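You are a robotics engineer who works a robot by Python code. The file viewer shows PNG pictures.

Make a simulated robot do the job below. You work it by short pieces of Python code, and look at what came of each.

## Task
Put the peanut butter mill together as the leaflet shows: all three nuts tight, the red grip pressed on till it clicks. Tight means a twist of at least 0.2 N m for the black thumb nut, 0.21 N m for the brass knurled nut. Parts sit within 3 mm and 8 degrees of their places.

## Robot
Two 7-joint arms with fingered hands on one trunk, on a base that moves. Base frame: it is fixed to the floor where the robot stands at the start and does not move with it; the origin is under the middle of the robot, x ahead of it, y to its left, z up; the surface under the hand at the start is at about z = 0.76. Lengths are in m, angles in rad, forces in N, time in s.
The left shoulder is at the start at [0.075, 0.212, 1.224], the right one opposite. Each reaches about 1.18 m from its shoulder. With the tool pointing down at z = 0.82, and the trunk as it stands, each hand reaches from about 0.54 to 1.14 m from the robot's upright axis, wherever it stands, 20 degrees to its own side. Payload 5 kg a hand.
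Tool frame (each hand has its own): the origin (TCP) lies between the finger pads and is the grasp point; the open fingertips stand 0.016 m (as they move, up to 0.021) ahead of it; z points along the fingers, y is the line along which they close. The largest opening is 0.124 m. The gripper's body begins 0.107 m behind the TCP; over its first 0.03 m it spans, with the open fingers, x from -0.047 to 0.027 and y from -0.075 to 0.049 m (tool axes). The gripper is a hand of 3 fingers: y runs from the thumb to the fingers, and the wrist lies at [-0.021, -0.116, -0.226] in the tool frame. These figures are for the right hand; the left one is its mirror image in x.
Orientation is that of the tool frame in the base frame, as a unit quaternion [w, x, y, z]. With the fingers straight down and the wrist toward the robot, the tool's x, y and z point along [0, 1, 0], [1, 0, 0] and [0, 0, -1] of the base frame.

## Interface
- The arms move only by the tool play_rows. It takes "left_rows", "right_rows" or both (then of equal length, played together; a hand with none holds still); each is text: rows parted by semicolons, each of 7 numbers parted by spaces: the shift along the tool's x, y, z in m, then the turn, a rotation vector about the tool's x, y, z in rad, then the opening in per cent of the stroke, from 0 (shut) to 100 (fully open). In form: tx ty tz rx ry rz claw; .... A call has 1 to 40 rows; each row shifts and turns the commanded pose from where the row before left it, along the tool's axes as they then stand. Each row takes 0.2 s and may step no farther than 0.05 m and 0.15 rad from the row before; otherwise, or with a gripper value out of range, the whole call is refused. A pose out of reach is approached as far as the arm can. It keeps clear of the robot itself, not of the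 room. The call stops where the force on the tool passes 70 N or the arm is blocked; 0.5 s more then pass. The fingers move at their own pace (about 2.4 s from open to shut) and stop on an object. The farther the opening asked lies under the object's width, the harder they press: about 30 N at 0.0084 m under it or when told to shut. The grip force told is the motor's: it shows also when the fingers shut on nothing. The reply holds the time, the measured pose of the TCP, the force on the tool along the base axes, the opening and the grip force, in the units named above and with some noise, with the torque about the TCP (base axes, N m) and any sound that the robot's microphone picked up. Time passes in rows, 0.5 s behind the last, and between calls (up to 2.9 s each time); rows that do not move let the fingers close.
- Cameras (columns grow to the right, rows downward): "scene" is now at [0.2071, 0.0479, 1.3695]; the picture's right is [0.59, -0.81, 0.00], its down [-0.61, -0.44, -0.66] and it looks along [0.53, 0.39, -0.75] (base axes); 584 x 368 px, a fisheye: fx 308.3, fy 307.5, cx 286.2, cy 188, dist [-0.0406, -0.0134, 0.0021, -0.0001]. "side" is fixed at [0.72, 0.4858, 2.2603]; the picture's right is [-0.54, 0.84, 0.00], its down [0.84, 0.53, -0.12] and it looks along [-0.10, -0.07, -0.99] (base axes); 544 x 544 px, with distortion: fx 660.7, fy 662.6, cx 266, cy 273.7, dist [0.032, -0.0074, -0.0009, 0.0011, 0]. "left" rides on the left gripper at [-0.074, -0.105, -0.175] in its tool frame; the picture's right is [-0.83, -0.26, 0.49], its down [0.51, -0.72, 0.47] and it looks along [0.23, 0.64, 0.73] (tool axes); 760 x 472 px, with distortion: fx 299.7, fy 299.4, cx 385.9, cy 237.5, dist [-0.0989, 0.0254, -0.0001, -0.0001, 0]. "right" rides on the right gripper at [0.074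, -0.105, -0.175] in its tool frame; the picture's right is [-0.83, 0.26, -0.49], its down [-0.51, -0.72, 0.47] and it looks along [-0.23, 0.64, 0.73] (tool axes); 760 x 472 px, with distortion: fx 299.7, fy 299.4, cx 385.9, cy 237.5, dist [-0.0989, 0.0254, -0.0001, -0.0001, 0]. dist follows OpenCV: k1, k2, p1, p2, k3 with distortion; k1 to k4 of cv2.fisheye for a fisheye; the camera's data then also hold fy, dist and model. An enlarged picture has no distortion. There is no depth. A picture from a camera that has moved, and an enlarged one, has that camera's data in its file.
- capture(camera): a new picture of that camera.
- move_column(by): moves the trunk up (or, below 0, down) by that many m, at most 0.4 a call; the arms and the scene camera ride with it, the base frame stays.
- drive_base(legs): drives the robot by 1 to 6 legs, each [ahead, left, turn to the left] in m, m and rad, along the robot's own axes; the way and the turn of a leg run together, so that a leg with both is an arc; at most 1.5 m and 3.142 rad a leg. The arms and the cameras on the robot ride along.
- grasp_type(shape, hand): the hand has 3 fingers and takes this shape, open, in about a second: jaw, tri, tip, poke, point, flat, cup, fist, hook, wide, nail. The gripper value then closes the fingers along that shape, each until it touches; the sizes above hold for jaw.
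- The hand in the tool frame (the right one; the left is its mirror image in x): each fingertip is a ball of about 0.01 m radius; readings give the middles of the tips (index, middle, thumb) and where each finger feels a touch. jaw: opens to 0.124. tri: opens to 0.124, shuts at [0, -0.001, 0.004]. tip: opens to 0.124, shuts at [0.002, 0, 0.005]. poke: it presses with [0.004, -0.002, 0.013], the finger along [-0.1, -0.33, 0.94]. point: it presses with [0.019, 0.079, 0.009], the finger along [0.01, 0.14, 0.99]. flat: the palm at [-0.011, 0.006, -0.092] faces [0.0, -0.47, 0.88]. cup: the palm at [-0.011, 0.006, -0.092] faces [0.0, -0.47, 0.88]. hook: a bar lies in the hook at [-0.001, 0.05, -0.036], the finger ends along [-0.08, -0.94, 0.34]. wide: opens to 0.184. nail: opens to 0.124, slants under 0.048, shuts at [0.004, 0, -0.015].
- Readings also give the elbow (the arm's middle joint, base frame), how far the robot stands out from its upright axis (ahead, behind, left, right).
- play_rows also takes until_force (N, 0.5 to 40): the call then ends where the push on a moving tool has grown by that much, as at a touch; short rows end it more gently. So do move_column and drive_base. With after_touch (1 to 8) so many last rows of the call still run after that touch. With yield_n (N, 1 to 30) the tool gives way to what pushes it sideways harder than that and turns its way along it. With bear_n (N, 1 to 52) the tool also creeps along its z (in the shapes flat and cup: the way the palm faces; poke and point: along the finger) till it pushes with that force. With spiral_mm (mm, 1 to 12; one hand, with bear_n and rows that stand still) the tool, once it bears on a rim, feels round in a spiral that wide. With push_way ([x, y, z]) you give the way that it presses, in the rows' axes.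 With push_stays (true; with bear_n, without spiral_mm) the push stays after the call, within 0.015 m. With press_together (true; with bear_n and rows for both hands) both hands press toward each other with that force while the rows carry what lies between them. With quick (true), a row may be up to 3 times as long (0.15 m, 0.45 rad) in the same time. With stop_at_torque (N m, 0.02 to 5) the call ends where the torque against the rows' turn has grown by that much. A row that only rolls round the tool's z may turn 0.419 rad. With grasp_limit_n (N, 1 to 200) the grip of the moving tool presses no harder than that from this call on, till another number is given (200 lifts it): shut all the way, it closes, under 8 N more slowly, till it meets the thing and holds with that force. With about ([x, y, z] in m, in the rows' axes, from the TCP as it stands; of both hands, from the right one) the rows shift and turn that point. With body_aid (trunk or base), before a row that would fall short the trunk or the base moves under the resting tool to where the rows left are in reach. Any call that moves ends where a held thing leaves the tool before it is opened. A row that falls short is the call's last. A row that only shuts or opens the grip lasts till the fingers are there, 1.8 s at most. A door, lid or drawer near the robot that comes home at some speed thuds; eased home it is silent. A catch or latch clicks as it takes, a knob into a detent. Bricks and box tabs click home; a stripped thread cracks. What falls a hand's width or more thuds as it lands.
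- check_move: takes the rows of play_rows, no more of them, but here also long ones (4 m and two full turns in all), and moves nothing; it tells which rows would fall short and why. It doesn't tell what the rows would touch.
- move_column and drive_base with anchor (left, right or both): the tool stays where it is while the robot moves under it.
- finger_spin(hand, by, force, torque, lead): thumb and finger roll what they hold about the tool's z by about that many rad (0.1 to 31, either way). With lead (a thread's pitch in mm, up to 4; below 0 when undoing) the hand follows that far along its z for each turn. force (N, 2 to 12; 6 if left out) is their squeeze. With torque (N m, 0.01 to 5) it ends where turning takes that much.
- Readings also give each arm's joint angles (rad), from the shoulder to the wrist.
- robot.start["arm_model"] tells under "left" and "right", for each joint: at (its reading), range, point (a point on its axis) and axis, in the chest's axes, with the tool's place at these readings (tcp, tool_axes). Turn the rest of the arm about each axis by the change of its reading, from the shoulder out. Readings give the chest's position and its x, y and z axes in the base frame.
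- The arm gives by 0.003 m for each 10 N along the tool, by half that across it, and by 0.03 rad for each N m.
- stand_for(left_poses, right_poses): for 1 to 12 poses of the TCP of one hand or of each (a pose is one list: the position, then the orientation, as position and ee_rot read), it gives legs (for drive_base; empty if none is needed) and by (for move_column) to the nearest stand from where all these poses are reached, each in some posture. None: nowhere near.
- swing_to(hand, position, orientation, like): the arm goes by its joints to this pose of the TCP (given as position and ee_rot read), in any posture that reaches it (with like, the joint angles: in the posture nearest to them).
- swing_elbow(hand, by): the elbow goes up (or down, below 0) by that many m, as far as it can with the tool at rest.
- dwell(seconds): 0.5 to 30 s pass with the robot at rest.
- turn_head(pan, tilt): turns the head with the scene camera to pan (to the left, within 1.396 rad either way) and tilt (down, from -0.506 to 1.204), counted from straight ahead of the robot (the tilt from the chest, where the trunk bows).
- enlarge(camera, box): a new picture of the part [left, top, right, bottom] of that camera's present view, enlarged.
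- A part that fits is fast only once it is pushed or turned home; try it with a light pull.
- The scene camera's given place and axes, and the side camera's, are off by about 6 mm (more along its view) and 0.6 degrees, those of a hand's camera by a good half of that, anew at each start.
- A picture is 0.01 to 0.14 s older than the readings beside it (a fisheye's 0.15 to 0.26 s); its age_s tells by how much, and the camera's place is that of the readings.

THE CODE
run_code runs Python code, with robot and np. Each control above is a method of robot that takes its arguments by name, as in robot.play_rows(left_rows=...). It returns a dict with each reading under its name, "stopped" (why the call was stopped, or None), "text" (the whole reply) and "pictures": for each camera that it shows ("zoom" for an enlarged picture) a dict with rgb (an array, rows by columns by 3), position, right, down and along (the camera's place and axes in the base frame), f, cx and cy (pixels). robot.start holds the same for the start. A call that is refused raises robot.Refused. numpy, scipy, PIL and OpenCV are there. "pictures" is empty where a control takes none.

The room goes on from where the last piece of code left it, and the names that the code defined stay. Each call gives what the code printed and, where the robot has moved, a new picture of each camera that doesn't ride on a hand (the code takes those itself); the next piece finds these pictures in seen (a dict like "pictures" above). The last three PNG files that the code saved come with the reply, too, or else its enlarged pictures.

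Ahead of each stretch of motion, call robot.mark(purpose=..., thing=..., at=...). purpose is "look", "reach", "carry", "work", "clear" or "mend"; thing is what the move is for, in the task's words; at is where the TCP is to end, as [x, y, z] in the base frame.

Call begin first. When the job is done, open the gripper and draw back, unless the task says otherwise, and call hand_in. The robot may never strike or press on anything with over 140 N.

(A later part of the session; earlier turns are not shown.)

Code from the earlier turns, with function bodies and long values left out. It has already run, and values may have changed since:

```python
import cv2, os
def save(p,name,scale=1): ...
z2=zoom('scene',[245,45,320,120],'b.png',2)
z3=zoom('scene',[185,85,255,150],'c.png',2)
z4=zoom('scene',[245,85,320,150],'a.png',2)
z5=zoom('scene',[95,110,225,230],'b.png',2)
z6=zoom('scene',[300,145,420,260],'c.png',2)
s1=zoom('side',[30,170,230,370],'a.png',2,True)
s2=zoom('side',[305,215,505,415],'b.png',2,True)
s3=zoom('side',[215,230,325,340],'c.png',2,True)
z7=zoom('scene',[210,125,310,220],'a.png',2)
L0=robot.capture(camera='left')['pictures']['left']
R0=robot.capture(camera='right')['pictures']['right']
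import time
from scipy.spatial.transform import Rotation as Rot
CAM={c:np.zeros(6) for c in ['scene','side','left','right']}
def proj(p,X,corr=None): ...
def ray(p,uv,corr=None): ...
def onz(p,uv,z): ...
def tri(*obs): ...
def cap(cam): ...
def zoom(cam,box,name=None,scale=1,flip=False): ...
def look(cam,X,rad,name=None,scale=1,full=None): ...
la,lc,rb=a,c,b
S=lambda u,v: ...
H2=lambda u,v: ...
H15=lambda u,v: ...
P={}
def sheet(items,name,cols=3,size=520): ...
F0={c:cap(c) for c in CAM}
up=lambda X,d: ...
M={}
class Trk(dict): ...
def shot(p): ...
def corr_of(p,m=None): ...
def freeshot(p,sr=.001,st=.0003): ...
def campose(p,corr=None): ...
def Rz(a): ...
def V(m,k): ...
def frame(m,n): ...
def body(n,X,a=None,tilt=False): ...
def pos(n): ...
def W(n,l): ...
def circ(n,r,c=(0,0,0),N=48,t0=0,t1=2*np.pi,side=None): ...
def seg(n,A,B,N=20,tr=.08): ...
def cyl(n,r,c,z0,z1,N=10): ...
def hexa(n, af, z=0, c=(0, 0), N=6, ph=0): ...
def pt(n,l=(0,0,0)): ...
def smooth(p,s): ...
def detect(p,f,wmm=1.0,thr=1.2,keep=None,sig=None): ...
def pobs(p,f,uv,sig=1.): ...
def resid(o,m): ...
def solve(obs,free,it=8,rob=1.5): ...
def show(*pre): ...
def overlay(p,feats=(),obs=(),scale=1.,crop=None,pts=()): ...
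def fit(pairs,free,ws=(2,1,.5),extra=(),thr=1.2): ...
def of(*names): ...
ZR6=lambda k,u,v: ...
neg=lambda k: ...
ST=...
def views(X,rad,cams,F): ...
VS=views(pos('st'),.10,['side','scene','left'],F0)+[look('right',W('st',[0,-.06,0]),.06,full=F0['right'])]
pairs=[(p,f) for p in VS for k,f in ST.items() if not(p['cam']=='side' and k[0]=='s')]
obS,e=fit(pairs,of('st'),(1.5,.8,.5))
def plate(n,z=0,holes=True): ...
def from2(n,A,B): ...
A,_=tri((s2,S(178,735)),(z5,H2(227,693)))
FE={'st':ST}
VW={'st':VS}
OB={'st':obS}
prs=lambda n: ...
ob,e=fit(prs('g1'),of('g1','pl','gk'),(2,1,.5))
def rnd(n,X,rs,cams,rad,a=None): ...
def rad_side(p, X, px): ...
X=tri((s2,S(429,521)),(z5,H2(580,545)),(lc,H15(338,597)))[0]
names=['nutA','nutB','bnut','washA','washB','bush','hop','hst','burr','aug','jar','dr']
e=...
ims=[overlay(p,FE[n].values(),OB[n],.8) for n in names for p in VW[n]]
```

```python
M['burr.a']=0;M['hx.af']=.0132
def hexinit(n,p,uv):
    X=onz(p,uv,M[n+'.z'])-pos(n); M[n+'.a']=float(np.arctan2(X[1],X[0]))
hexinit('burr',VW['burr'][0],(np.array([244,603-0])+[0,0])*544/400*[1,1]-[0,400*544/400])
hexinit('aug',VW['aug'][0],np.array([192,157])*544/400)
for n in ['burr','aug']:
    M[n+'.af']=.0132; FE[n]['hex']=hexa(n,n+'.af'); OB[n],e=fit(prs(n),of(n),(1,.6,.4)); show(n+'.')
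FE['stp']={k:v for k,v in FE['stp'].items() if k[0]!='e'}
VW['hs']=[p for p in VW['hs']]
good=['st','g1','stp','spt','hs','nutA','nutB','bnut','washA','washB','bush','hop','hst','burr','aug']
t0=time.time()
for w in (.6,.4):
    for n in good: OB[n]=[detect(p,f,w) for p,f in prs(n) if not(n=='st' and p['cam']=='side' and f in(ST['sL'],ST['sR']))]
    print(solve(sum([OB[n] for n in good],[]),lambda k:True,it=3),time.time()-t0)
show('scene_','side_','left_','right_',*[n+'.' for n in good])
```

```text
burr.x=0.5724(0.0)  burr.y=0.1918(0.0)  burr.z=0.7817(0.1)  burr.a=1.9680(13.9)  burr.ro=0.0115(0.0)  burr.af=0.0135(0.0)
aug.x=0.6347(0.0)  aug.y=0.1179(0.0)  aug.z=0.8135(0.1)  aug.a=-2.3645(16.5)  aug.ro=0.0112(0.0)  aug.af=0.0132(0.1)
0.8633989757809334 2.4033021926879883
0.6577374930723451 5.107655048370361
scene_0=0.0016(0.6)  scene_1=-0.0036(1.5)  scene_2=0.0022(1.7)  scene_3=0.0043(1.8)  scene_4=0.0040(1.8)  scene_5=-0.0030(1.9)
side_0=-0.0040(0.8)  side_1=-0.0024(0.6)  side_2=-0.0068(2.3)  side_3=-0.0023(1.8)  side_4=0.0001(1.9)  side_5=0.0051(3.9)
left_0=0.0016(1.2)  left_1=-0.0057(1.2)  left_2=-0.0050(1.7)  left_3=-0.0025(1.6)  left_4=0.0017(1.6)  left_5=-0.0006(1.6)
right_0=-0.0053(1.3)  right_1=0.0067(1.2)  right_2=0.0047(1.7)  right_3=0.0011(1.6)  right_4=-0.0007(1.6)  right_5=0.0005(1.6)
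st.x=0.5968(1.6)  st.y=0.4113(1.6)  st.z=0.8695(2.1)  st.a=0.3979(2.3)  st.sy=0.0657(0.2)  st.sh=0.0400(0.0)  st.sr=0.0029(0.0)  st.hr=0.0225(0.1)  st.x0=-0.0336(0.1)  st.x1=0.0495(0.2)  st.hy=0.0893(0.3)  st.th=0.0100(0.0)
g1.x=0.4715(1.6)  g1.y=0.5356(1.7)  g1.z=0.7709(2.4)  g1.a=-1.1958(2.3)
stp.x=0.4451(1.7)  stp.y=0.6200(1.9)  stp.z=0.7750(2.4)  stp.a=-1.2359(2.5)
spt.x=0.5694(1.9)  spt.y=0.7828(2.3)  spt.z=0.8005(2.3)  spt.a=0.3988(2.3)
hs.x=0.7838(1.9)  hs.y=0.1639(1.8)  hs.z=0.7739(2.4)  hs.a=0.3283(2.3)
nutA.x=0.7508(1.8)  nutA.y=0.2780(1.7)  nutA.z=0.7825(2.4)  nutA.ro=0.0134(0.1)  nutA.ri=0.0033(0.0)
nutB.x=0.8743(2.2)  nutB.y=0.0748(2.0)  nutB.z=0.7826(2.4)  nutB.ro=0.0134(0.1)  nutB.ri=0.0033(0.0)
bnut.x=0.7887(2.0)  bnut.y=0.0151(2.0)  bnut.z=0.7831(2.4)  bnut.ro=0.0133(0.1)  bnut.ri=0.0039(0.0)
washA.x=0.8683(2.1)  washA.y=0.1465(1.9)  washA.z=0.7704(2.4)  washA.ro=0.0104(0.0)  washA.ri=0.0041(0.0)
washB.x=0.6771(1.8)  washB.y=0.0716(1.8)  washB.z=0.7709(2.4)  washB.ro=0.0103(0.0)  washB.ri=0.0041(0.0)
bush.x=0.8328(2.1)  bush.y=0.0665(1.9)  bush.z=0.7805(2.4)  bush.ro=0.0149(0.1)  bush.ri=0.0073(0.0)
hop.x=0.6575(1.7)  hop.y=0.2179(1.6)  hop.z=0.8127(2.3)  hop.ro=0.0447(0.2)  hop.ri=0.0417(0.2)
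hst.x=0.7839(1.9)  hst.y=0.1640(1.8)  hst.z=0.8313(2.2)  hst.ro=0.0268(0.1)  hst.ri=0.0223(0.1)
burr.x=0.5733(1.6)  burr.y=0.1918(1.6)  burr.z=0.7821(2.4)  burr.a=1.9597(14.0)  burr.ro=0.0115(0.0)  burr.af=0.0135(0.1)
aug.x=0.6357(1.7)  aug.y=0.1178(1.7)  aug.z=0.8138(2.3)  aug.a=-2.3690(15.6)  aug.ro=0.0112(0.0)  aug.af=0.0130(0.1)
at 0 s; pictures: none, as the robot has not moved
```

```python
def loc(X,n='st'): R,o=frame(M,n); return (np.asarray(X)-o)@R
def locz(X): l=loc(X); l[...,2]=np.asarray(X)[...,2]; return l
T={}
T['baseNL']=[(z7,H2(88,868)),(s3,S(64,740)),(lc,H15(846,307))]
T['baseNR']=[(z7,H2(958,1030)),(s3,S(915,892)),(la,H15(805,619)),(rb,H15(98,386))]
T['baseFR']=[(z7,H2(1080,580)),(s3,S(1024,301)),(rb,H15(220,130))]
T['railL']=[(z7,H2(398,769)),(lc,H15(840,143))]
T['railR']=[(z7,H2(733,829)),(la,H15(641,657)),(R0,H15(31,333))]
T['leafBR']=[(z4,H2(934,975)),(la,H15(329,455)),(R0,H15(227,156))]
T['leafTR']=[(z2,H2(1111,10)),(la,H15(53,118))]
T['trayR_NL']=[(s1,S(64,872)),(z6,H2(50,955)),(rb,H15(177,608))]
T['trayR_FL']=[(s1,S(216,101)),(z6,H2(236,112)),(rb,H15(393,35))]
T['trayR_FR']=[(s1,S(1046,256)),(rb,H15(879,181))]
T['trayL_NR']=[(s2,S(917,1012)),(z5,H2(940,997)),(lc,H15(1053,549))]
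T['trayL_NL']=[(s2,S(93,868)),(z5,H2(56,820))]
T['trayL_FL']=[(s2,S(202,85)),(z5,H2(543,288)),(lc,H15(44,481))]
T['dr0']=[(s2,S(440,405)),(z5,H2(640,483)),(lc,H15(408,508))]
T['dr1']=[(s2,S(311,511)),(z5,H2(474,548)),(lc,H15(280,505))]
T['dr2']=[(s2,S(419,639)),(z5,H2(529,641)),(lc,H15(281,676))]
T['dr3']=[(z5,H2(697,573)),(lc,H15(417,687))]
T['pin']=[(s1,S(733,680)),(la,H15(1075,116)),ZR6('crankP',328,80)]
T['crH']=P['crankH']
T['brH']=[(s1,S(953,396)),(la,H15(833,55)),(rb,H15(860,228))]
T['grip']=[(s1,S(630,922)),ZR6('grip',298,530-373)]
T['shaft']=P['shaft']; T['studL']=P['studL']; T['studR']=P['studR']
T['shaftCollar']=[(s2,S(901,358)),(z3,H2(549,1046)),(lc,H15(435,167))]
T['tabFR']=[(la,H15(430,38)),(R0,H15(576,170))]
TP={}
for k,o in T.items(): X,e=tri(*o); TP[k]=X; print(k,X,locz(X),(e*1000).round(1))
sd=F0['side']
for k,uv,z in [('tabNR',(64,174),.76),('tabFR',(8,436),.76),('tabFL',(466,518),.76),('tabNL',(501,249),.76)]: print(k,locz(onz(sd,uv,z)))
print('robot',loc([0,0,0]))
for n in good+['g2','jar','dr']: print(n,locz(pos(n)),np.degrees(M.get(n+'.a',0)-M['st.a']).round(1))
```

```text
baseNL [0.4959 0.4751 0.7775] [-0.0683  0.0979  0.7775] [0.3 0.4 0.2]
baseNR [0.5721 0.2934 0.7749] [-0.0684 -0.0991  0.7749] [1.2 0.4 0.7 1.2]
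baseFR [0.6984 0.347  0.7761] [ 0.0688 -0.0987  0.7761] [0.3 0.  0.3]
railL [0.5556 0.4356 0.7817] [-0.0285  0.0384  0.7817] [0.2 0.2]
railR [0.5863 0.3639 0.783 ] [-0.028  -0.0396  0.783 ] [1.5 0.4 1.5]
leafBR [0.8177 0.4118 0.7652] [ 0.2038 -0.0851  0.7652] [1.7 2.2 3.3]
leafTR [0.953  0.4673 1.0259] [ 0.3501 -0.0864  1.0259] [0.2 0.2]
trayR_NL [0.5127 0.2143 0.7719] [-0.1539 -0.149   0.7719] [0.6 0.5 0.5]
trayR_FL [0.8137 0.3394 0.7707] [ 0.1722 -0.1503  0.7707] [0.  0.3 0.3]
trayR_FR [0.9468 0.0181 0.7731] [ 0.1703 -0.4981  0.7731] [0.5 0.5]
trayL_NR [0.4028 0.4637 0.7705] [-0.1585  0.1235  0.7705] [0.3 0.7 0.5]
trayL_NL [0.2678 0.7835 0.7717] [-0.1591  0.4706  0.7717] [0.3 0.3]
trayL_FL [0.5679 0.9102 0.7722] [0.1666 0.4712 0.7722] [0.3 0.4 0.4]
dr0 [0.4999 0.7334 0.7789] [0.0355 0.3345 0.7789] [29.5 12.5 39.1]
dr1 [0.4651 0.7701 0.7856] [0.0176 0.3818 0.7856] [20.9 25.6 44.4]
dr2 [0.4314 0.7392 0.7809] [-0.0254  0.3664  0.7809] [21.9 19.8 38.6]
dr3 [0.4499 0.6868 0.8049] [-0.0287  0.3109  0.8049] [31.9 31.9]
pin [0.7315 0.0367 0.8073] [-0.021  -0.3975  0.8073] [0.2 0.3 0.2]
crH [0.6933 0.1287 0.7868] [-0.0205 -0.298   0.7868] [0.2 0.6 0.4]
brH [0.8777 0.0204 0.7826] [ 0.1076 -0.4692  0.7826] [0.  0.5 0.5]
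grip [0.6259 0.0145 0.8055] [-0.1269 -0.3771  0.8055] [0.3 0.3]
shaft [0.6295 0.6135 0.9171] [0.1085 0.1737 0.9171] [0.3 0.2 0.3]
studL [0.5714 0.4717 0.9092] [0.     0.0656 0.9092] [0.4 0.2 0.2 0.2]
studR [0.6223 0.3507 0.9093] [ 0.     -0.0657  0.9093] [0.1 0.1 0.3 0.5]
shaftCollar [0.6296 0.6129 0.7831] [0.1084 0.1731 0.7831] [0.6 0.4 0.9]
tabFR [1.1836 0.1037 0.7619] [ 0.4218 -0.5109  0.7619] [0.9 0.9]
tabNR [-0.175 -0.516  0.76 ]
tabFR [ 0.4247 -0.5114  0.76  ]
tabFL [0.417  0.5061 0.76  ]
tabNL [-0.1802  0.5015  0.76  ]
robot [-0.7095 -0.1479 -0.8695]
st [0.     0.     0.8695] 0.0
g1 [-0.0674  0.1631  0.7709] -91.3
stp [-0.0589  0.2512  0.775 ] -93.6
spt [0.1186 0.3531 0.8005] 0.1
hs [ 0.0766 -0.3005  0.7739] -4.0
nutA [ 0.0903 -0.1825  0.7825] -22.8
nutB [ 0.1255 -0.4177  0.7826] -22.8
bnut [ 0.0234 -0.4396  0.7831] -22.8
washA [ 0.1477 -0.3493  0.7704] -22.8
washB [-0.0576 -0.3443  0.7709] -22.8
bush [ 0.084  -0.4093  0.7805] -22.8
hop [-0.019  -0.2018  0.8127] -22.8
hst [ 0.0766 -0.3004  0.8313] -22.8
burr [-0.1067 -0.1932  0.7821] 89.5
aug [-0.0778 -0.2856  0.8138] -158.5
g2 [-0.0973  0.3752  0.7786] 0.0
jar [0.1137 0.2323 0.8117] -22.8
dr [0.0071 0.3556 0.7778] -22.8
at 0 s; pictures: none, as the robot has not moved
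```

```python
save(F0['side'],'a.png',2)
save(F0['scene'],'b.png',2.4)
zoom('side',[380,60,544,330],'c.png',1.6);
```

```text
at 0 s; pictures: a.png, b.png, c.png
```

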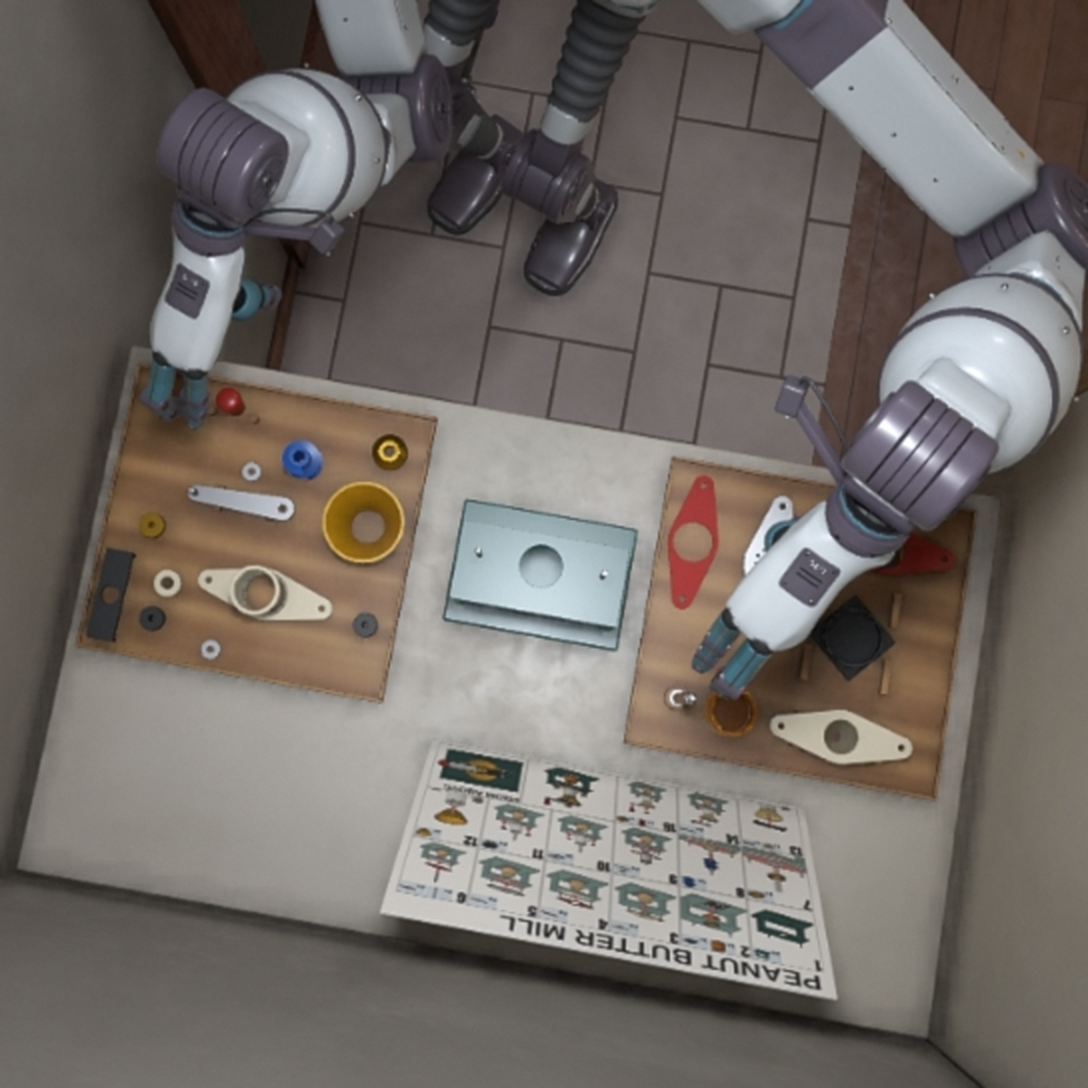

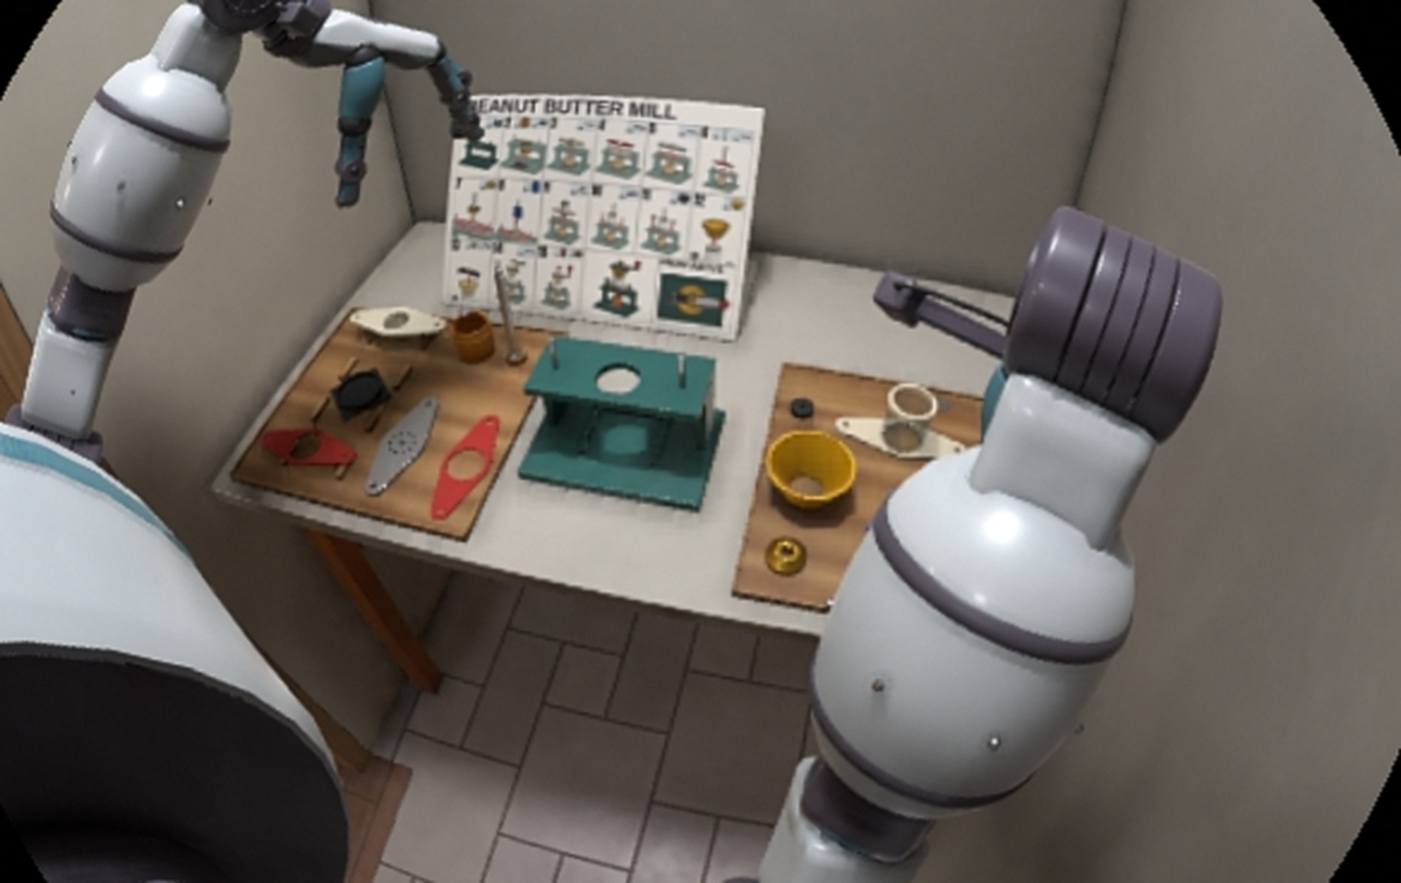

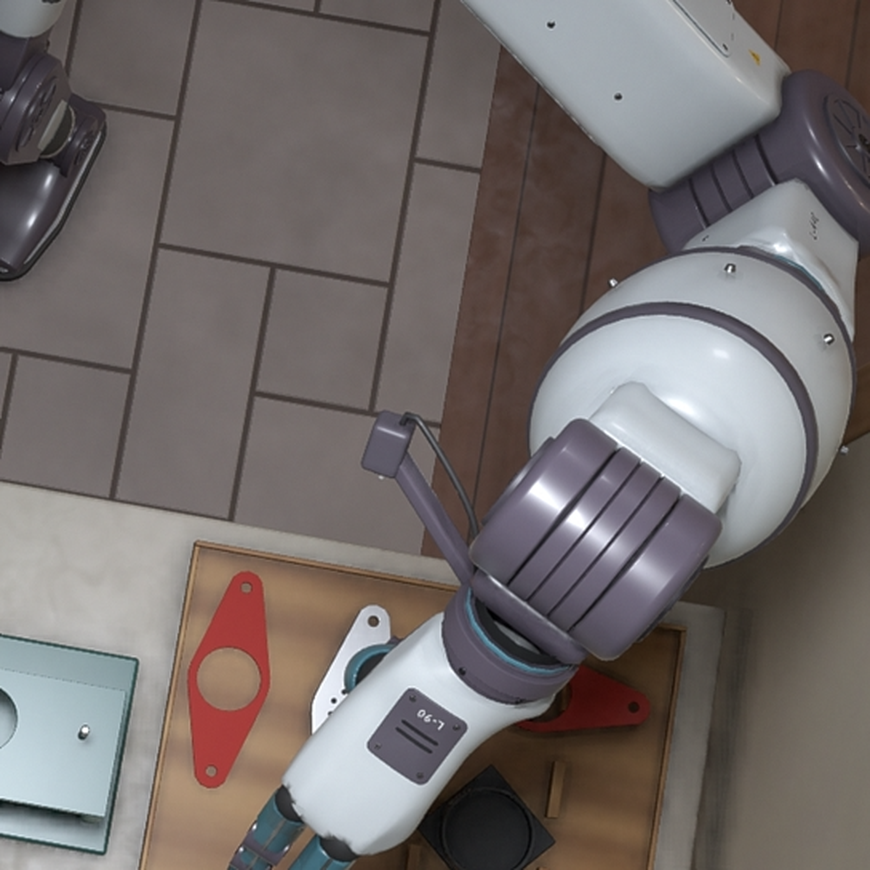

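```python
sc=F0['scene']
f24=lambda u,v:((u+.5)/2.4-.5,(v+.5)/2.4-.5)
for uv in [(450,575),(410,665),(372,750),(410,768),(362,770)]: print('floorL',locz(onz(sc,f24(*uv),0)))
for uv in [(283,368),(300,262),(270,365),(287,260),(310,20)]: print('floorR',locz(onz(sd,H2(*uv),0)))
def hit(p,uv,axis,val):
    C,d=ray(p,uv); R,o=frame(M,'st'); Cl=locz(C); dl=d@R; return Cl+dl*(val-Cl[axis])/dl[axis]
print('corner BR',locz(tri((sc,f24(1082,195)),(R0,H15(592,150)))[0]))
# vertical corner lines: ground plan rays
def plan_ray(p,uv): C,d=ray(p,uv); R,o=frame(M,'st'); return locz(C)[:2],(d@R)[:2]
def cross2(*rs):
    A=np.zeros((2,2));b=np.zeros(2)
    for C,d in rs: d=d/np.linalg.norm(d); Q=np.eye(2)-np.outer(d,d); A+=Q;b+=Q@C
    return np.linalg.solve(A,b)
print('BR',cross2(plan_ray(sc,f24(1103,100)),plan_ray(R0,H15(650,63)),plan_ray(L0,H15(804,30))))
print('BL',cross2(plan_ray(sc,f24(395,130)),plan_ray(sd,H2(958,1062))))
print('leaflet',[locz(tri((sc,f24(*a_)),(sd,H2(*b_)))[0]) for a_,b_ in [((442,306),(798,808)),((738,338),(434,742)),((764,108),(381,913))]])
print('left wall end',hit(sc,f24(0,290),1,.53),hit(sc,f24(372,750),1,.53), hit(sd,H2(1080,455),1,.53))
print('right door post',hit(sd,H2(150,0),1,-.53),hit(sd,H2(205,92),1,-.53))
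AM=robot.start['arm_model']
def fk(h,q,ch):
    a=AM[h]; R=np.eye(3); t=np.zeros(3); pts=[]; axs=[]
    for i in range(7):
        w=np.array(a['axis'][i]); w=w/np.linalg.norm(w); p_=np.array(a['point'][i])
        pts.append(R@p_+t); axs.append(R@w)
        Ri=cv2.Rodrigues(w*(q[i]-a['at'][i]))[0]; t=R@(p_-Ri@p_)+t; R=R@Ri
    Rc,oc=ch
    return Rc@(R@np.array(a['tcp'])+t)+oc, Rc@R@np.array(a['tool_axes']).T, np.array(pts)@Rc.T+oc, np.array(axs)@Rc.T
def chest(s): return np.array(s['chest axes']).T,np.array(s['chest position'])
S0=robot.start
for h in ['left','right']:
    x,R,pts,_=fk(h,S0[h+'_joint angles'],chest(S0)); print(h,x,S0[h+'_position'],S0[h+'_elbow']); print(locz(pts))
```

```text
floorL [0.1837 0.5249 0.    ]
floorL [-0.0532  0.5236  0.    ]
floorL [-0.2634  0.5282  0.    ]
floorL [-0.2703  0.4336  0.    ]
floorL [-0.313   0.5323  0.    ]
floorR [-0.3505 -0.5161  0.    ]
floorR [-0.542  -0.5241  0.    ]
floorR [-0.3517 -0.5394  0.    ]
floorR [-0.5415 -0.5473  0.    ]
floorR [-0.9813 -0.593   0.    ]
corner BR [-0.3541 -0.2032  1.2694]
BR [ 0.4291 -0.5203]
BL [0.4216 0.5077]
leaflet [array([0.201 , 0.329 , 0.7657]), array([ 0.2041, -0.0854,  0.7717]), array([ 0.3514, -0.0846,  1.0272])]
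left wall end [-0.2702  0.53    1.1572] [-0.2628  0.53   -0.0034] [-0.2102  0.53    0.8949]
right door post [-0.5328 -0.53    0.8815] [-0.5411 -0.53    0.6474]
left [0.5377 0.5999 1.0964] [0.5374, 0.5995, 1.0957] [0.0937, 0.65, 1.026]
[[-0.5902 -0.0585  1.224 ]
 [-0.5578  0.0188  1.224 ]
 [-0.5114  0.1382  1.1591]
 [-0.3727  0.4151  1.027 ]
 [-0.2626  0.3836  1.1173]
 [-0.0799  0.2614  1.3218]
 [-0.0494  0.2485  1.278 ]]
right [0.5995 0.046  0.9759] [0.5998, 0.0437, 0.9771] [0.2519, -0.0075, 0.8273]
[[-0.6894 -0.2944  1.224 ]
 [-0.7218 -0.3715  1.224 ]
 [-0.6592 -0.3358  1.0998]
 [-0.4812 -0.2525  0.8265]
 [-0.3866 -0.2669  0.9364]
 [-0.2535 -0.3126  1.2017]
 [-0.2231 -0.3254  1.1577]]
at 0 s; pictures: none, as the robot has not moved
```

```python
lib3=r'''
RD=np.array([[0,1,0],[1,0,0],[0,0,-1.]]).T
def Rv(v): return cv2.Rodrigues(np.array(v,float))[0]
def rv(R): return Rot.from_matrix(R).as_rotvec()
def q2R(q): return Rot.from_quat([q[1],q[2],q[3],q[0]]).as_matrix()
def R2q(R): q=Rot.from_matrix(R).as_quat(); return [float(q[3]),float(q[0]),float(q[1]),float(q[2])]
def ori(yaw=0,ly=0,lx=0):
    """yaw: heading of tool y from the stand's ahead (deg). ly: the hand's top leans to tool +x; lx: to tool -y (thumb side)"""
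    return Rz(M['st.a']+np.radians(yaw))@RD@Rv([0,-np.radians(ly),0])@Rv([-np.radians(lx),0,0])
def SP(x,y,z): X=W('st',[x,y,0]); X[2]=z; return X
def ik(h,X,R,q0,ch,it=60,elb=None):
    lo,hi=np.array(AM[h]['range']).T; q=np.array(q0,float)
    for _ in range(it):
        x,Rr,pts,ax=fk(h,q,ch); e=np.r_[X-x,.3*rv(R@Rr.T)]
        J=np.vstack([np.cross(ax,x-pts).T,.3*ax.T])
        dq=J.T@np.linalg.solve(J@J.T+1e-4*np.eye(6),e)
        if elb is not None:
            Je=np.zeros((3,7)); Je[:,:3]=np.cross(ax[:3],pts[3]-pts[:3]).T
            nv=np.linalg.svd(J)[2][-1]; v=Je@nv; dq+=nv*np.clip(.5*(v@(elb-pts[3]))/(v@v+1e-3),-.1,.1)
        s=np.abs(dq).max(); q=q+dq*min(1,.3/(s+1e-9))
        if s<1e-5: break
    x,Rr,pts,ax=fk(h,q,ch)
    return q,np.linalg.norm(np.r_[X-x,.3*rv(R@Rr.T)]),np.minimum(q-lo,hi-q),pts
def manifold(h,X,R,q0,ch,n=24,step=.15):
    q,e,mg,pts=ik(h,X,R,q0,ch); out=[(q,e,mg,pts)]
    for sg in (1,-1):
        qq=q.copy(); prev=None; L=[]
        for _ in range(n):
            x,Rr,pts,ax=fk(h,qq,ch); J=np.vstack([np.cross(ax,x-pts).T,ax.T]); nv=np.linalg.svd(J)[2][-1]
            nv=nv*(sg*np.sign(nv[2]) if prev is None else np.sign(nv@prev)); prev=nv
            r=ik(h,X,R,qq+step*nv,ch,it=8); qq=r[0]; L.append(r)
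        out=out+L if sg==1 else L[::-1]+out
    return out
def armpts(pts):
    P=[];r=[]
    for a_,b_,rs in [(pts[2],pts[3],[.06]*5),(pts[3],pts[4],[.06]*3),(pts[4],pts[5],[.06,.076,.076,.07,.05,.055,.06])]:
        for t,rr in zip(np.linspace(0,1,len(rs)),rs): P.append(a_+(b_-a_)*t); r.append(rr)
    return np.array(P),np.array(r)
def wallclear(P,r):
    l=locz(P); x,y,z=l.T
    dl=np.where(x>-.32,.512-y,np.where(y<.512,np.hypot(x+.32,.512-y),-.32-x))
    dt=np.hypot(np.maximum(0,-.18-x),np.maximum(0,z-.77))
    return np.array([(dl-r).min(),(y+.518-r).min(),(dt-r).min()])
def stance(x,y,hd,ch=None):
    Rc,oc=chest(S0) if ch is None else ch; Rr=Rz(M['st.a']+np.radians(hd)); o=SP(x,y,0)
    return Rr@Rc,o+Rr@oc
def survey(h,X,R,ch,q0,label=''):
    out=[o for o in manifold(h,X,R,q0,ch) if o[1]<1e-3]
    ok=[o for o in out if o[2].min()>.03]; okc=[o for o in ok if wallclear(*armpts(o[3])).min()>.02]
    if not okc: print(label,'NONE',len(out),len(ok),max([o[2].min() for o in out],default=None)); return None
    b=max(okc,key=lambda o:min(o[2].min(),4*wallclear(*armpts(o[3])).min()))
    print(label,len(ok),len(okc),'q',b[0].round(2),'mg %.2f'%b[2].min(),'elb',locz(b[3][3]).round(2),'clr',wallclear(*armpts(b[3])).round(2)); return b[0]
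'''
exec(lib3)
print(ori(0,30)[:,2]@frame(M,'st')[0],ori(0,0,30)[:,2]@frame(M,'st')[0])
qL=S0['left_joint angles']; qR=S0['right_joint angles']
LP={'drip+45':(SP(.007,.356,.785),ori(45,20)),'drip-45':(SP(.007,.356,.785),ori(-45,-20)),'front+90':(SP(-.05,0,.795),ori(90,20)),'front+90b':(SP(-.05,0,.81),ori(90,35)),'front+70':(SP(-.05,0,.81),ori(70,35)),'front-90':(SP(-.05,0,.795),ori(-90,-20)),
'jar':(SP(.114,.232,.81),ori(0,30)),'spout':(SP(.119,.353,.80),ori(0)),'g2':(SP(-.097,.375,.785),ori(0)),'g1':(SP(-.067,.163,.785),ori(-91)),'stp':(SP(-.059,.251,.785),ori(-94)),'top':(SP(0,0,.89),ori(0)),'top2':(SP(0,0,.94),ori(0)),'shaft':(SP(.108,.173,.9),ori(0)),'shafttop':(SP(0,0,1.04),ori(0))}
for k,(X,R) in LP.items(): survey('left',X,R,chest(S0),qL,k)
```

```text
[-0.    -0.5   -0.866] [ 0.5   -0.    -0.866]
drip+45 40 33 q [ 1.68  0.05  1.84  1.95 -0.41 -1.35 -0.88] mg 0.45 elb [-0.13 -0.1   1.04] clr [0.11 0.36 0.16]
drip-45 37 27 q [ 1.76  0.18  1.85  1.82 -0.58 -1.76 -2.56] mg 0.25 elb [-0.1  -0.04  1.08] clr [0.05 0.42 0.17]
front+90 4 4 q [ 0.59 -0.21  0.22  2.19 -0.96 -1.82  1.4 ] mg 0.19 elb [-0.52 -0.1   0.76] clr [0.52 0.33 0.09]
front+90b 7 7 q [ 0.45 -0.07  0.08  2.27 -0.87 -1.74  1.71] mg 0.24 elb [-0.56 -0.02  0.75] clr [0.5  0.34 0.11]
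front+70 25 25 q [ 0.38 -0.18  0.25  2.36 -0.62 -1.45  1.33] mg 0.15 elb [-0.61 -0.05  0.75] clr [0.5  0.39 0.14]
front-90 34 16 q [ 0.2   0.99  0.16  2.14  1.28 -1.05 -0.95] mg 0.38 elb [-0.44  0.41  0.97] clr [0.1  0.57 0.15]
jar 43 30 q [ 1.92  0.19  1.94  1.6  -0.7  -1.65 -1.36] mg 0.36 elb [-0.09 -0.04  1.14] clr [0.09 0.41 0.16]
spout 40 27 q [ 1.56  0.14  1.55  1.6  -0.45 -1.5  -1.31] mg 0.51 elb [-0.14 -0.04  1.  ] clr [0.08 0.41 0.16]
g2 37 32 q [ 1.55  0.15  1.8   2.01 -0.41 -1.78 -1.69] mg 0.23 elb [-0.15 -0.04  0.99] clr [0.06 0.42 0.14]
g1 18 10 q [ 0.23  0.82  0.49  1.84  1.51 -1.64 -1.2 ] mg 0.37 elb [-0.47  0.37  0.91] clr [0.09 0.58 0.12]
stp 16 5 q [ 0.21  0.85  0.59  1.68  1.55 -1.74 -1.39] mg 0.27 elb [-0.46  0.38  0.93] clr [0.05 0.59 0.12]
top 40 40 q [ 0.59  1.07 -0.11  2.27  0.61 -1.54  1.  ] mg 0.24 elb [-0.34  0.38  1.  ] clr [0.07 0.48 0.2 ]
top2 35 35 q [ 0.69  1.16 -0.14  2.29  0.72 -1.58  1.05] mg 0.22 elb [-0.32  0.39  1.04] clr [0.06 0.48 0.24]
shaft 41 29 q [ 0.55  0.82  0.36  1.92  0.64 -1.53  0.36] mg 0.48 elb [-0.37  0.33  0.91] clr [0.13 0.57 0.14]
shafttop 24 24 q [ 0.94  1.2  -0.17  2.3   0.9  -1.73  1.04] mg 0.22 elb [-0.28  0.39  1.08] clr [0.07 0.48 0.26]
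at 0 s; pictures: none, as the robot has not moved
```

```python
def brief(h,X,R,ch,q0,label=''):
    out=[o for o in manifold(h,X,R,q0,ch,n=14) if o[1]<1e-3]; ok=[o for o in out if o[2].min()>.03]
    if not ok: print('  ',label,'NONE'); return
    b=min(ok,key=lambda o:np.linalg.norm((o[0]-q0)[:4])); cl=[wallclear(*armpts(o[3])).min() for o in ok]
    print('  %-10s'%label,len(ok),'worst %.2f'%min(cl),'q',b[0].round(2),'mg %.2f'%b[2].min(),'elb',locz(b[3][3]).round(2),'clr',wallclear(*armpts(b[3])).round(2))
for stn in [(-.82,-.10,-22.8),(-.84,-.14,-10)]:
    print(stn); ch=stance(*stn)
    for k,(X,R) in LP.items(): brief('left',X,R,ch,np.array(qL),k)
T={'dr0':[(s2,S(440,405)),(z5,H2(640,483))],'dr1':[(s2,S(311,511)),(z5,H2(474,548))],'dr2':[(s2,S(419,639)),(z5,H2(529,641))]}
for k,o in T.items(): X,e=tri(*o); print(k,locz(X),e*1000)
```

```text
(-0.82, -0.1, -22.8)
  drip+45    29 worst -0.02 q [ 0.25  0.8   0.48  1.77  0.45 -1.21  1.15] mg 0.74 elb [-0.57  0.41  0.91] clr [0.05 0.63 0.14]
  drip-45    29 worst -0.05 q [ 0.3   0.85  0.51  1.64  1.05 -1.11 -0.81] mg 0.87 elb [-0.55  0.42  0.92] clr [0.02 0.63 0.14]
  front+90   5 worst 0.09 q [ 0.78  0.    0.07  1.9  -0.81 -1.95  1.61] mg 0.06 elb [-0.51  0.    0.78] clr [0.48 0.34 0.09]
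  front+90b  8 worst 0.11 q [ 0.69  0.26 -0.16  1.99 -0.61 -1.96  2.01] mg 0.05 elb [-0.51  0.13  0.78] clr [0.37 0.34 0.11]
  front+70   22 worst 0.09 q [ 0.6   0.47 -0.19  2.11 -0.31 -1.78  1.96] mg 0.23 elb [-0.51  0.23  0.8 ] clr [0.28 0.4  0.13]
  front-90   27 worst 0.03 q [ 0.63  0.66  0.08  1.88  1.11 -1.39 -1.1 ] mg 0.62 elb [-0.47  0.31  0.86] clr [0.19 0.57 0.11]
  jar        29 worst -0.00 q [ 0.71  0.81  0.29  1.35  1.13 -1.13  0.16] mg 0.88 elb [-0.44  0.35  0.92] clr [0.07 0.61 0.1 ]
  spout      29 worst -0.01 q [ 0.75  0.81  0.33  1.34  0.66 -1.23 -0.01] mg 0.78 elb [-0.43  0.35  0.92] clr [0.06 0.61 0.11]
  g2         28 worst -0.01 q [ 0.13  0.69  0.73  1.88  0.76 -1.27  0.08] mg 0.63 elb [-0.64  0.4   0.88] clr [0.04 0.62 0.18]
  g1         20 worst 0.01 q [ 0.62  0.79  0.24  1.6   1.39 -1.69 -1.21] mg 0.32 elb [-0.47  0.36  0.9 ] clr [0.1  0.61 0.11]
  stp        19 worst -0.01 q [ 0.61  0.84  0.33  1.45  1.42 -1.78 -1.4 ] mg 0.23 elb [-0.46  0.37  0.92] clr [0.05 0.62 0.12]
  top        29 worst 0.05 q [ 0.85  0.54 -0.    1.98  0.29 -1.72  0.5 ] mg 0.28 elb [-0.41  0.23  0.85] clr [0.24 0.48 0.13]
  top2       29 worst 0.05 q [ 0.93  0.61 -0.04  2.    0.37 -1.8   0.55] mg 0.21 elb [-0.38  0.24  0.88] clr [0.22 0.48 0.15]
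  shaft      29 worst 0.03 q [ 0.92  0.68  0.19  1.64  0.46 -1.54  0.23] mg 0.47 elb [-0.38  0.28  0.9 ] clr [0.18 0.59 0.14]
  shafttop   20 worst 0.04 q [ 1.12  0.66 -0.07  2.01  0.46 -1.96  0.57] mg 0.05 elb [-0.32  0.24  0.94] clr [0.22 0.48 0.16]
(-0.84, -0.14, -10)
  drip+45    29 worst 0.00 q [ 0.7   0.65  0.22  1.6   0.35 -1.25  0.91] mg 0.76 elb [-0.57  0.33  0.86] clr [0.09 0.6  0.13]
  drip-45    29 worst -0.03 q [ 0.79  0.69  0.23  1.45  0.9  -1.25 -0.99] mg 0.76 elb [-0.54  0.34  0.89] clr [0.05 0.6  0.13]
  front+90   9 worst 0.10 q [ 0.89  0.02 -0.16  1.75 -0.69 -1.94  1.69] mg 0.06 elb [-0.52  0.02  0.8 ] clr [0.47 0.34 0.1 ]
  front+90b  12 worst 0.11 q [ 0.8   0.1  -0.25  1.86 -0.68 -1.82  1.91] mg 0.19 elb [-0.55  0.06  0.78] clr [0.44 0.34 0.12]
  front+70   23 worst 0.11 q [ 0.73  0.25 -0.25  1.97 -0.4  -1.64  1.74] mg 0.37 elb [-0.57  0.14  0.78] clr [0.38 0.4  0.14]
  front-90   29 worst 0.08 q [ 0.88  0.42 -0.05  1.71  0.99 -1.55 -1.27] mg 0.46 elb [-0.5   0.21  0.83] clr [0.26 0.56 0.1 ]
  jar        29 worst 0.03 q [ 1.12  0.53  0.2   1.1   0.89 -1.27 -0.06] mg 0.74 elb [-0.42  0.25  0.91] clr [0.09 0.57 0.09]
  spout      29 worst 0.02 q [ 1.17  0.5   0.27  1.1   0.39 -1.27 -0.29] mg 0.74 elb [-0.41  0.24  0.92] clr [0.08 0.57 0.11]
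  g2         29 worst -0.00 q [ 0.45  0.85  0.29  1.72  0.8  -1.2   0.11] mg 0.79 elb [-0.65  0.41  0.91] clr [0.04 0.62 0.18]
  g1         21 worst 0.05 q [ 0.99  0.47  0.17  1.4   1.05 -1.94 -1.39] mg 0.07 elb [-0.46  0.24  0.87] clr [0.17 0.57 0.09]
  stp        20 worst 0.01 q [ 1.03  0.6   0.14  1.23  1.12 -1.95 -1.55] mg 0.06 elb [-0.45  0.29  0.91] clr [0.09 0.58 0.11]
  top        29 worst 0.09 q [ 1.03  0.31 -0.11  1.82  0.19 -1.68  0.31] mg 0.32 elb [-0.45  0.15  0.85] clr [0.32 0.48 0.13]
  top2       29 worst 0.08 q [ 1.1   0.33 -0.13  1.83  0.23 -1.77  0.33] mg 0.24 elb [-0.42  0.16  0.87] clr [0.31 0.48 0.16]
  shaft      29 worst 0.08 q [ 1.18  0.42  0.06  1.43  0.31 -1.51  0.03] mg 0.50 elb [-0.39  0.2   0.91] clr [0.23 0.56 0.14]
  shafttop   29 worst 0.08 q [ 1.26  0.29 -0.09  1.84  0.21 -1.94  0.27] mg 0.07 elb [-0.37  0.13  0.92] clr [0.33 0.48 0.18]
dr0 [0.0557 0.3578 0.7707] [0.2635 0.2635]
dr1 [0.0036 0.4031 0.7717] [0.1543 0.1543]
dr2 [-0.0402  0.3509  0.7731] [0.2702 0.2702]
at 0 s; pictures: none, as the robot has not moved
```

```python
LOG=[]; STATE=dict(S0)
def upd(r,pr=True):
    STATE.update({k:v for k,v in r.items() if k!='pictures'}); LOG.append({k:v for k,v in r.items() if k!='pictures'})
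    if pr: print(r['text'])
    return r
robot.mark(purpose='reach',thing='drip tray',at=list(SP(.008,.354,.79)))
r=upd(robot.drive_base(legs=[[-.123,-.042,.14]]))
r=upd(robot.grasp_type(shape='tip',hand='left'))
F1={c:cap(c) for c in CAM}
save(F1['left'],'a.png',1.5); save(F1['right'],'b.png',1.5)
```

```text
t: 1.9
left_position: [0.3291, 0.6156, 1.0966]
left_ee_rot: [0.0, 0.658, 0.753, -0.001]
left_contact_force: [0.2, 0.5, 0.6]
left_ft_torque: [0.02, 0.03, -0.01]
left_finger_gap: 0.1237
left_grasp_force: 0.0
left_shape: jaw
left_fingertips: [[-0.0086, 0.0708, 0.0046], [0.0166, 0.0718, 0.005], [-0.0003, -0.0718, 0.0019]]
left_joint angles: [0.442, 1.1, 0.702, 2.037, 1.23, -1.682, 0.141]
left_elbow: [-0.1181, 0.6033, 1.026]
right_position: [0.4651, 0.0757, 0.9762]
right_ee_rot: [0.0, 0.658, 0.753, 0.0]
right_contact_force: [-0.5, -0.3, 0.4]
right_ft_torque: [0.0, 0.0, -0.05]
right_finger_gap: 0.1238
right_grasp_force: 0.0
right_shape: jaw
right_fingertips: [[0.0091, 0.0714, 0.0051], [-0.0162, 0.0721, 0.0054], [-0.0001, -0.0728, 0.0023]]
right_joint angles: [0.834, -0.41, -0.386, 2.227, -0.541, -2.011, 0.033]
right_elbow: [0.1307, -0.0273, 0.8259]
trunk travel left (down, up): [-0.419, 0.144]
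robot x, y, heading: [-0.1233, -0.0493, 0.138]
stands out: [0.696, 0.264, 0.73, 0.298]
chest position: [-0.066, -0.0426, 1.2344]
chest axes: [[0.8719, 0.1185, -0.4752], [-0.1348, 0.9909, -0.0003], [0.4708, 0.0643, 0.8799]]
head pan, tilt: [0.627, 0.853]
t: 2.9
left_position: [0.3299, 0.6157, 1.0971]
left_ee_rot: [0.0, 0.658, 0.753, -0.001]
left_contact_force: [-0.3, 0.6, -1.2]
left_ft_torque: [-0.03, 0.03, 0.0]
left_finger_gap: 0.1162
left_grasp_force: 0.1
left_shape: tip
left_fingertips: [[-0.0008, 0.0709, 0.0027], [0.0122, -0.0041, -0.0543], [-0.0003, -0.0718, 0.0019]]
left_joint angles: [0.442, 1.101, 0.702, 2.037, 1.23, -1.682, 0.141]
left_elbow: [-0.1181, 0.6033, 1.026]
right_position: [0.4643, 0.0741, 0.9777]
right_ee_rot: [0.0, 0.658, 0.753, 0.0]
right_contact_force: [1.1, 0.6, 0.6]
right_ft_torque: [0.0, -0.01, 0.01]
right_finger_gap: 0.1238
right_grasp_force: 0.1
right_shape: jaw
right_fingertips: [[0.0091, 0.0714, 0.0051], [-0.0162, 0.0721, 0.0054], [-0.0001, -0.0728, 0.0023]]
right_joint angles: [0.834, -0.41, -0.386, 2.225, -0.541, -2.011, 0.033]
right_elbow: [0.1307, -0.0273, 0.8259]
trunk travel left (down, up): [-0.419, 0.144]
robot x, y, heading: [-0.1234, -0.0494, 0.139]
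stands out: [0.695, 0.264, 0.73, 0.298]
chest position: [-0.0659, -0.0432, 1.2331]
chest axes: [[0.8722, 0.1188, -0.4745], [-0.1349, 0.9909, 0.0], [0.4702, 0.064, 0.8802]]
head pan, tilt: [0.627, 0.853]
at 3 s; pictures: scene, side, a.png, b.png
```

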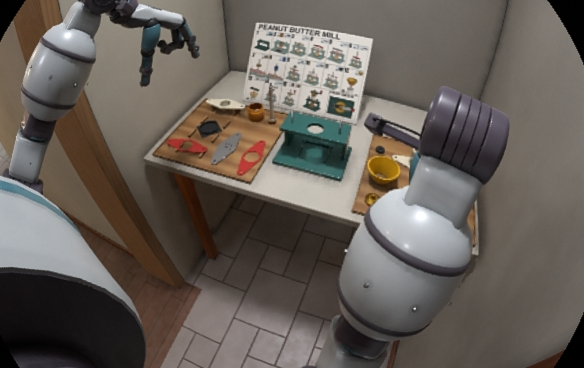

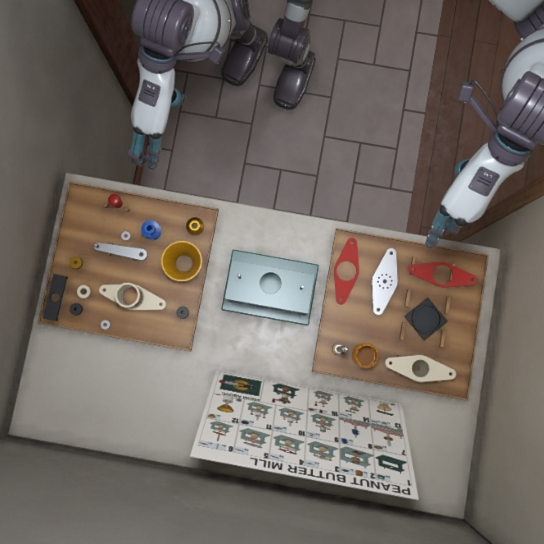

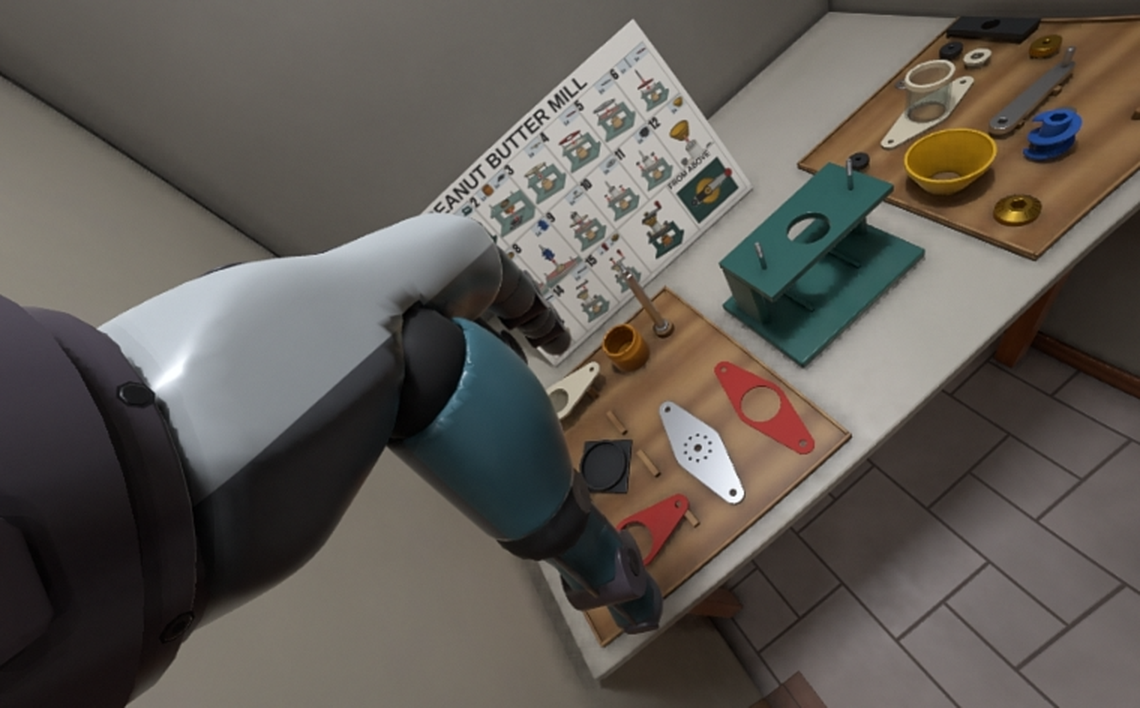

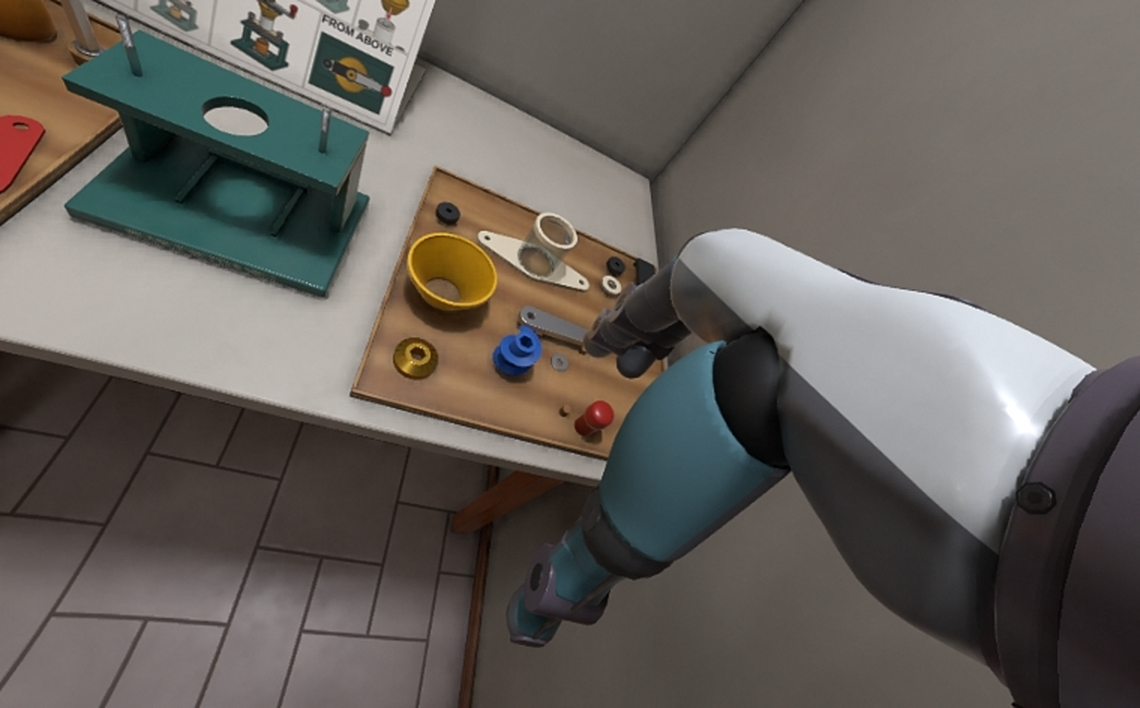

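```python
RAD={'st':.10,'g1':.085,'g2':.085,'stp':.085,'spt':.085,'hs':.085,'hop':.055,'hst':.04,'burr':.03,'aug':.03}
CAL=[]  # (pic, feature) pairs
for n in good:
    for p in VW[n]:
        for k,f in FE[n].items():
            if not(n=='st' and p['cam']=='side' and k[0]=='s'): CAL.append((p,f))
def addviews(spec,F):
    new=[];pics=[]
    for c,ns in spec.items():
        for n in ns:
            p=look(c,pos(n),RAD.get(n,.03),full=F[c])
            if p is None: continue
            pics.append((p,n)); new+=[(p,f) for k,f in FE[n].items() if not(n=='st' and c=='side' and k[0]=='s')]
    return new,pics
new,pics=addviews({'left':['st','g1','stp','hop','burr','hst'],'right':['st','hop','hs','hst','burr','nutA','aug','washB','bush'],'scene':['st','g1','stp','spt','hop','g2'],'side':['stp','g2']},F1)
for p,n in pics:
    if p['cam']!='side': freeshot(p,.003,.002)
newshots={shot(p) for p,n in pics if p['cam']!='side'}
obn,e=fit(new,lambda k:k[:-2] in newshots,(4,2,1,.5)); print(e)
for s in newshots: print(s,np.array([M[f'{s}_{i}'] for i in range(6)])*1000)
sheet([overlay(p,FE[n].values(),obn,.8) for p,n in pics],'a.png',6,340)
```

```text
0.6508471814940289
right@0.3509,0.1347,1.1535,0.6670,-0.1434,-0.7311 [-0.1001 -1.353  -0.4967 -0.5448 -0.7408  0.6648]
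right@0.3509,0.1347,1.1535,0.6671,-0.1434,-0.7311 [-1.2185 -1.1007 -0.3812 -0.6065 -1.4706  0.9559]
left@0.2338,0.5278,1.2711,0.6044,0.3156,-0.7314 [ 0.5547 -0.2711 -1.0504 -0.8483  0.2102  0.0233]
left@0.2338,0.5278,1.2711,0.6045,0.3156,-0.7314 [-0.7085 -0.6279  0.0736  0.1308 -1.211   0.6444]
scene@0.0757,0.0251,1.3695,0.4759,0.4535,-0.7536 [ 0.1314  0.0315  0.0397  0.1011 -0.3329  0.2887]
left@0.2338,0.5278,1.2711,0.6044,0.3156,-0.7315 [-0.9877  0.3085 -0.3642  0.0002 -1.3115  1.0237]
at 8 s; pictures: none, as the robot has not moved
```

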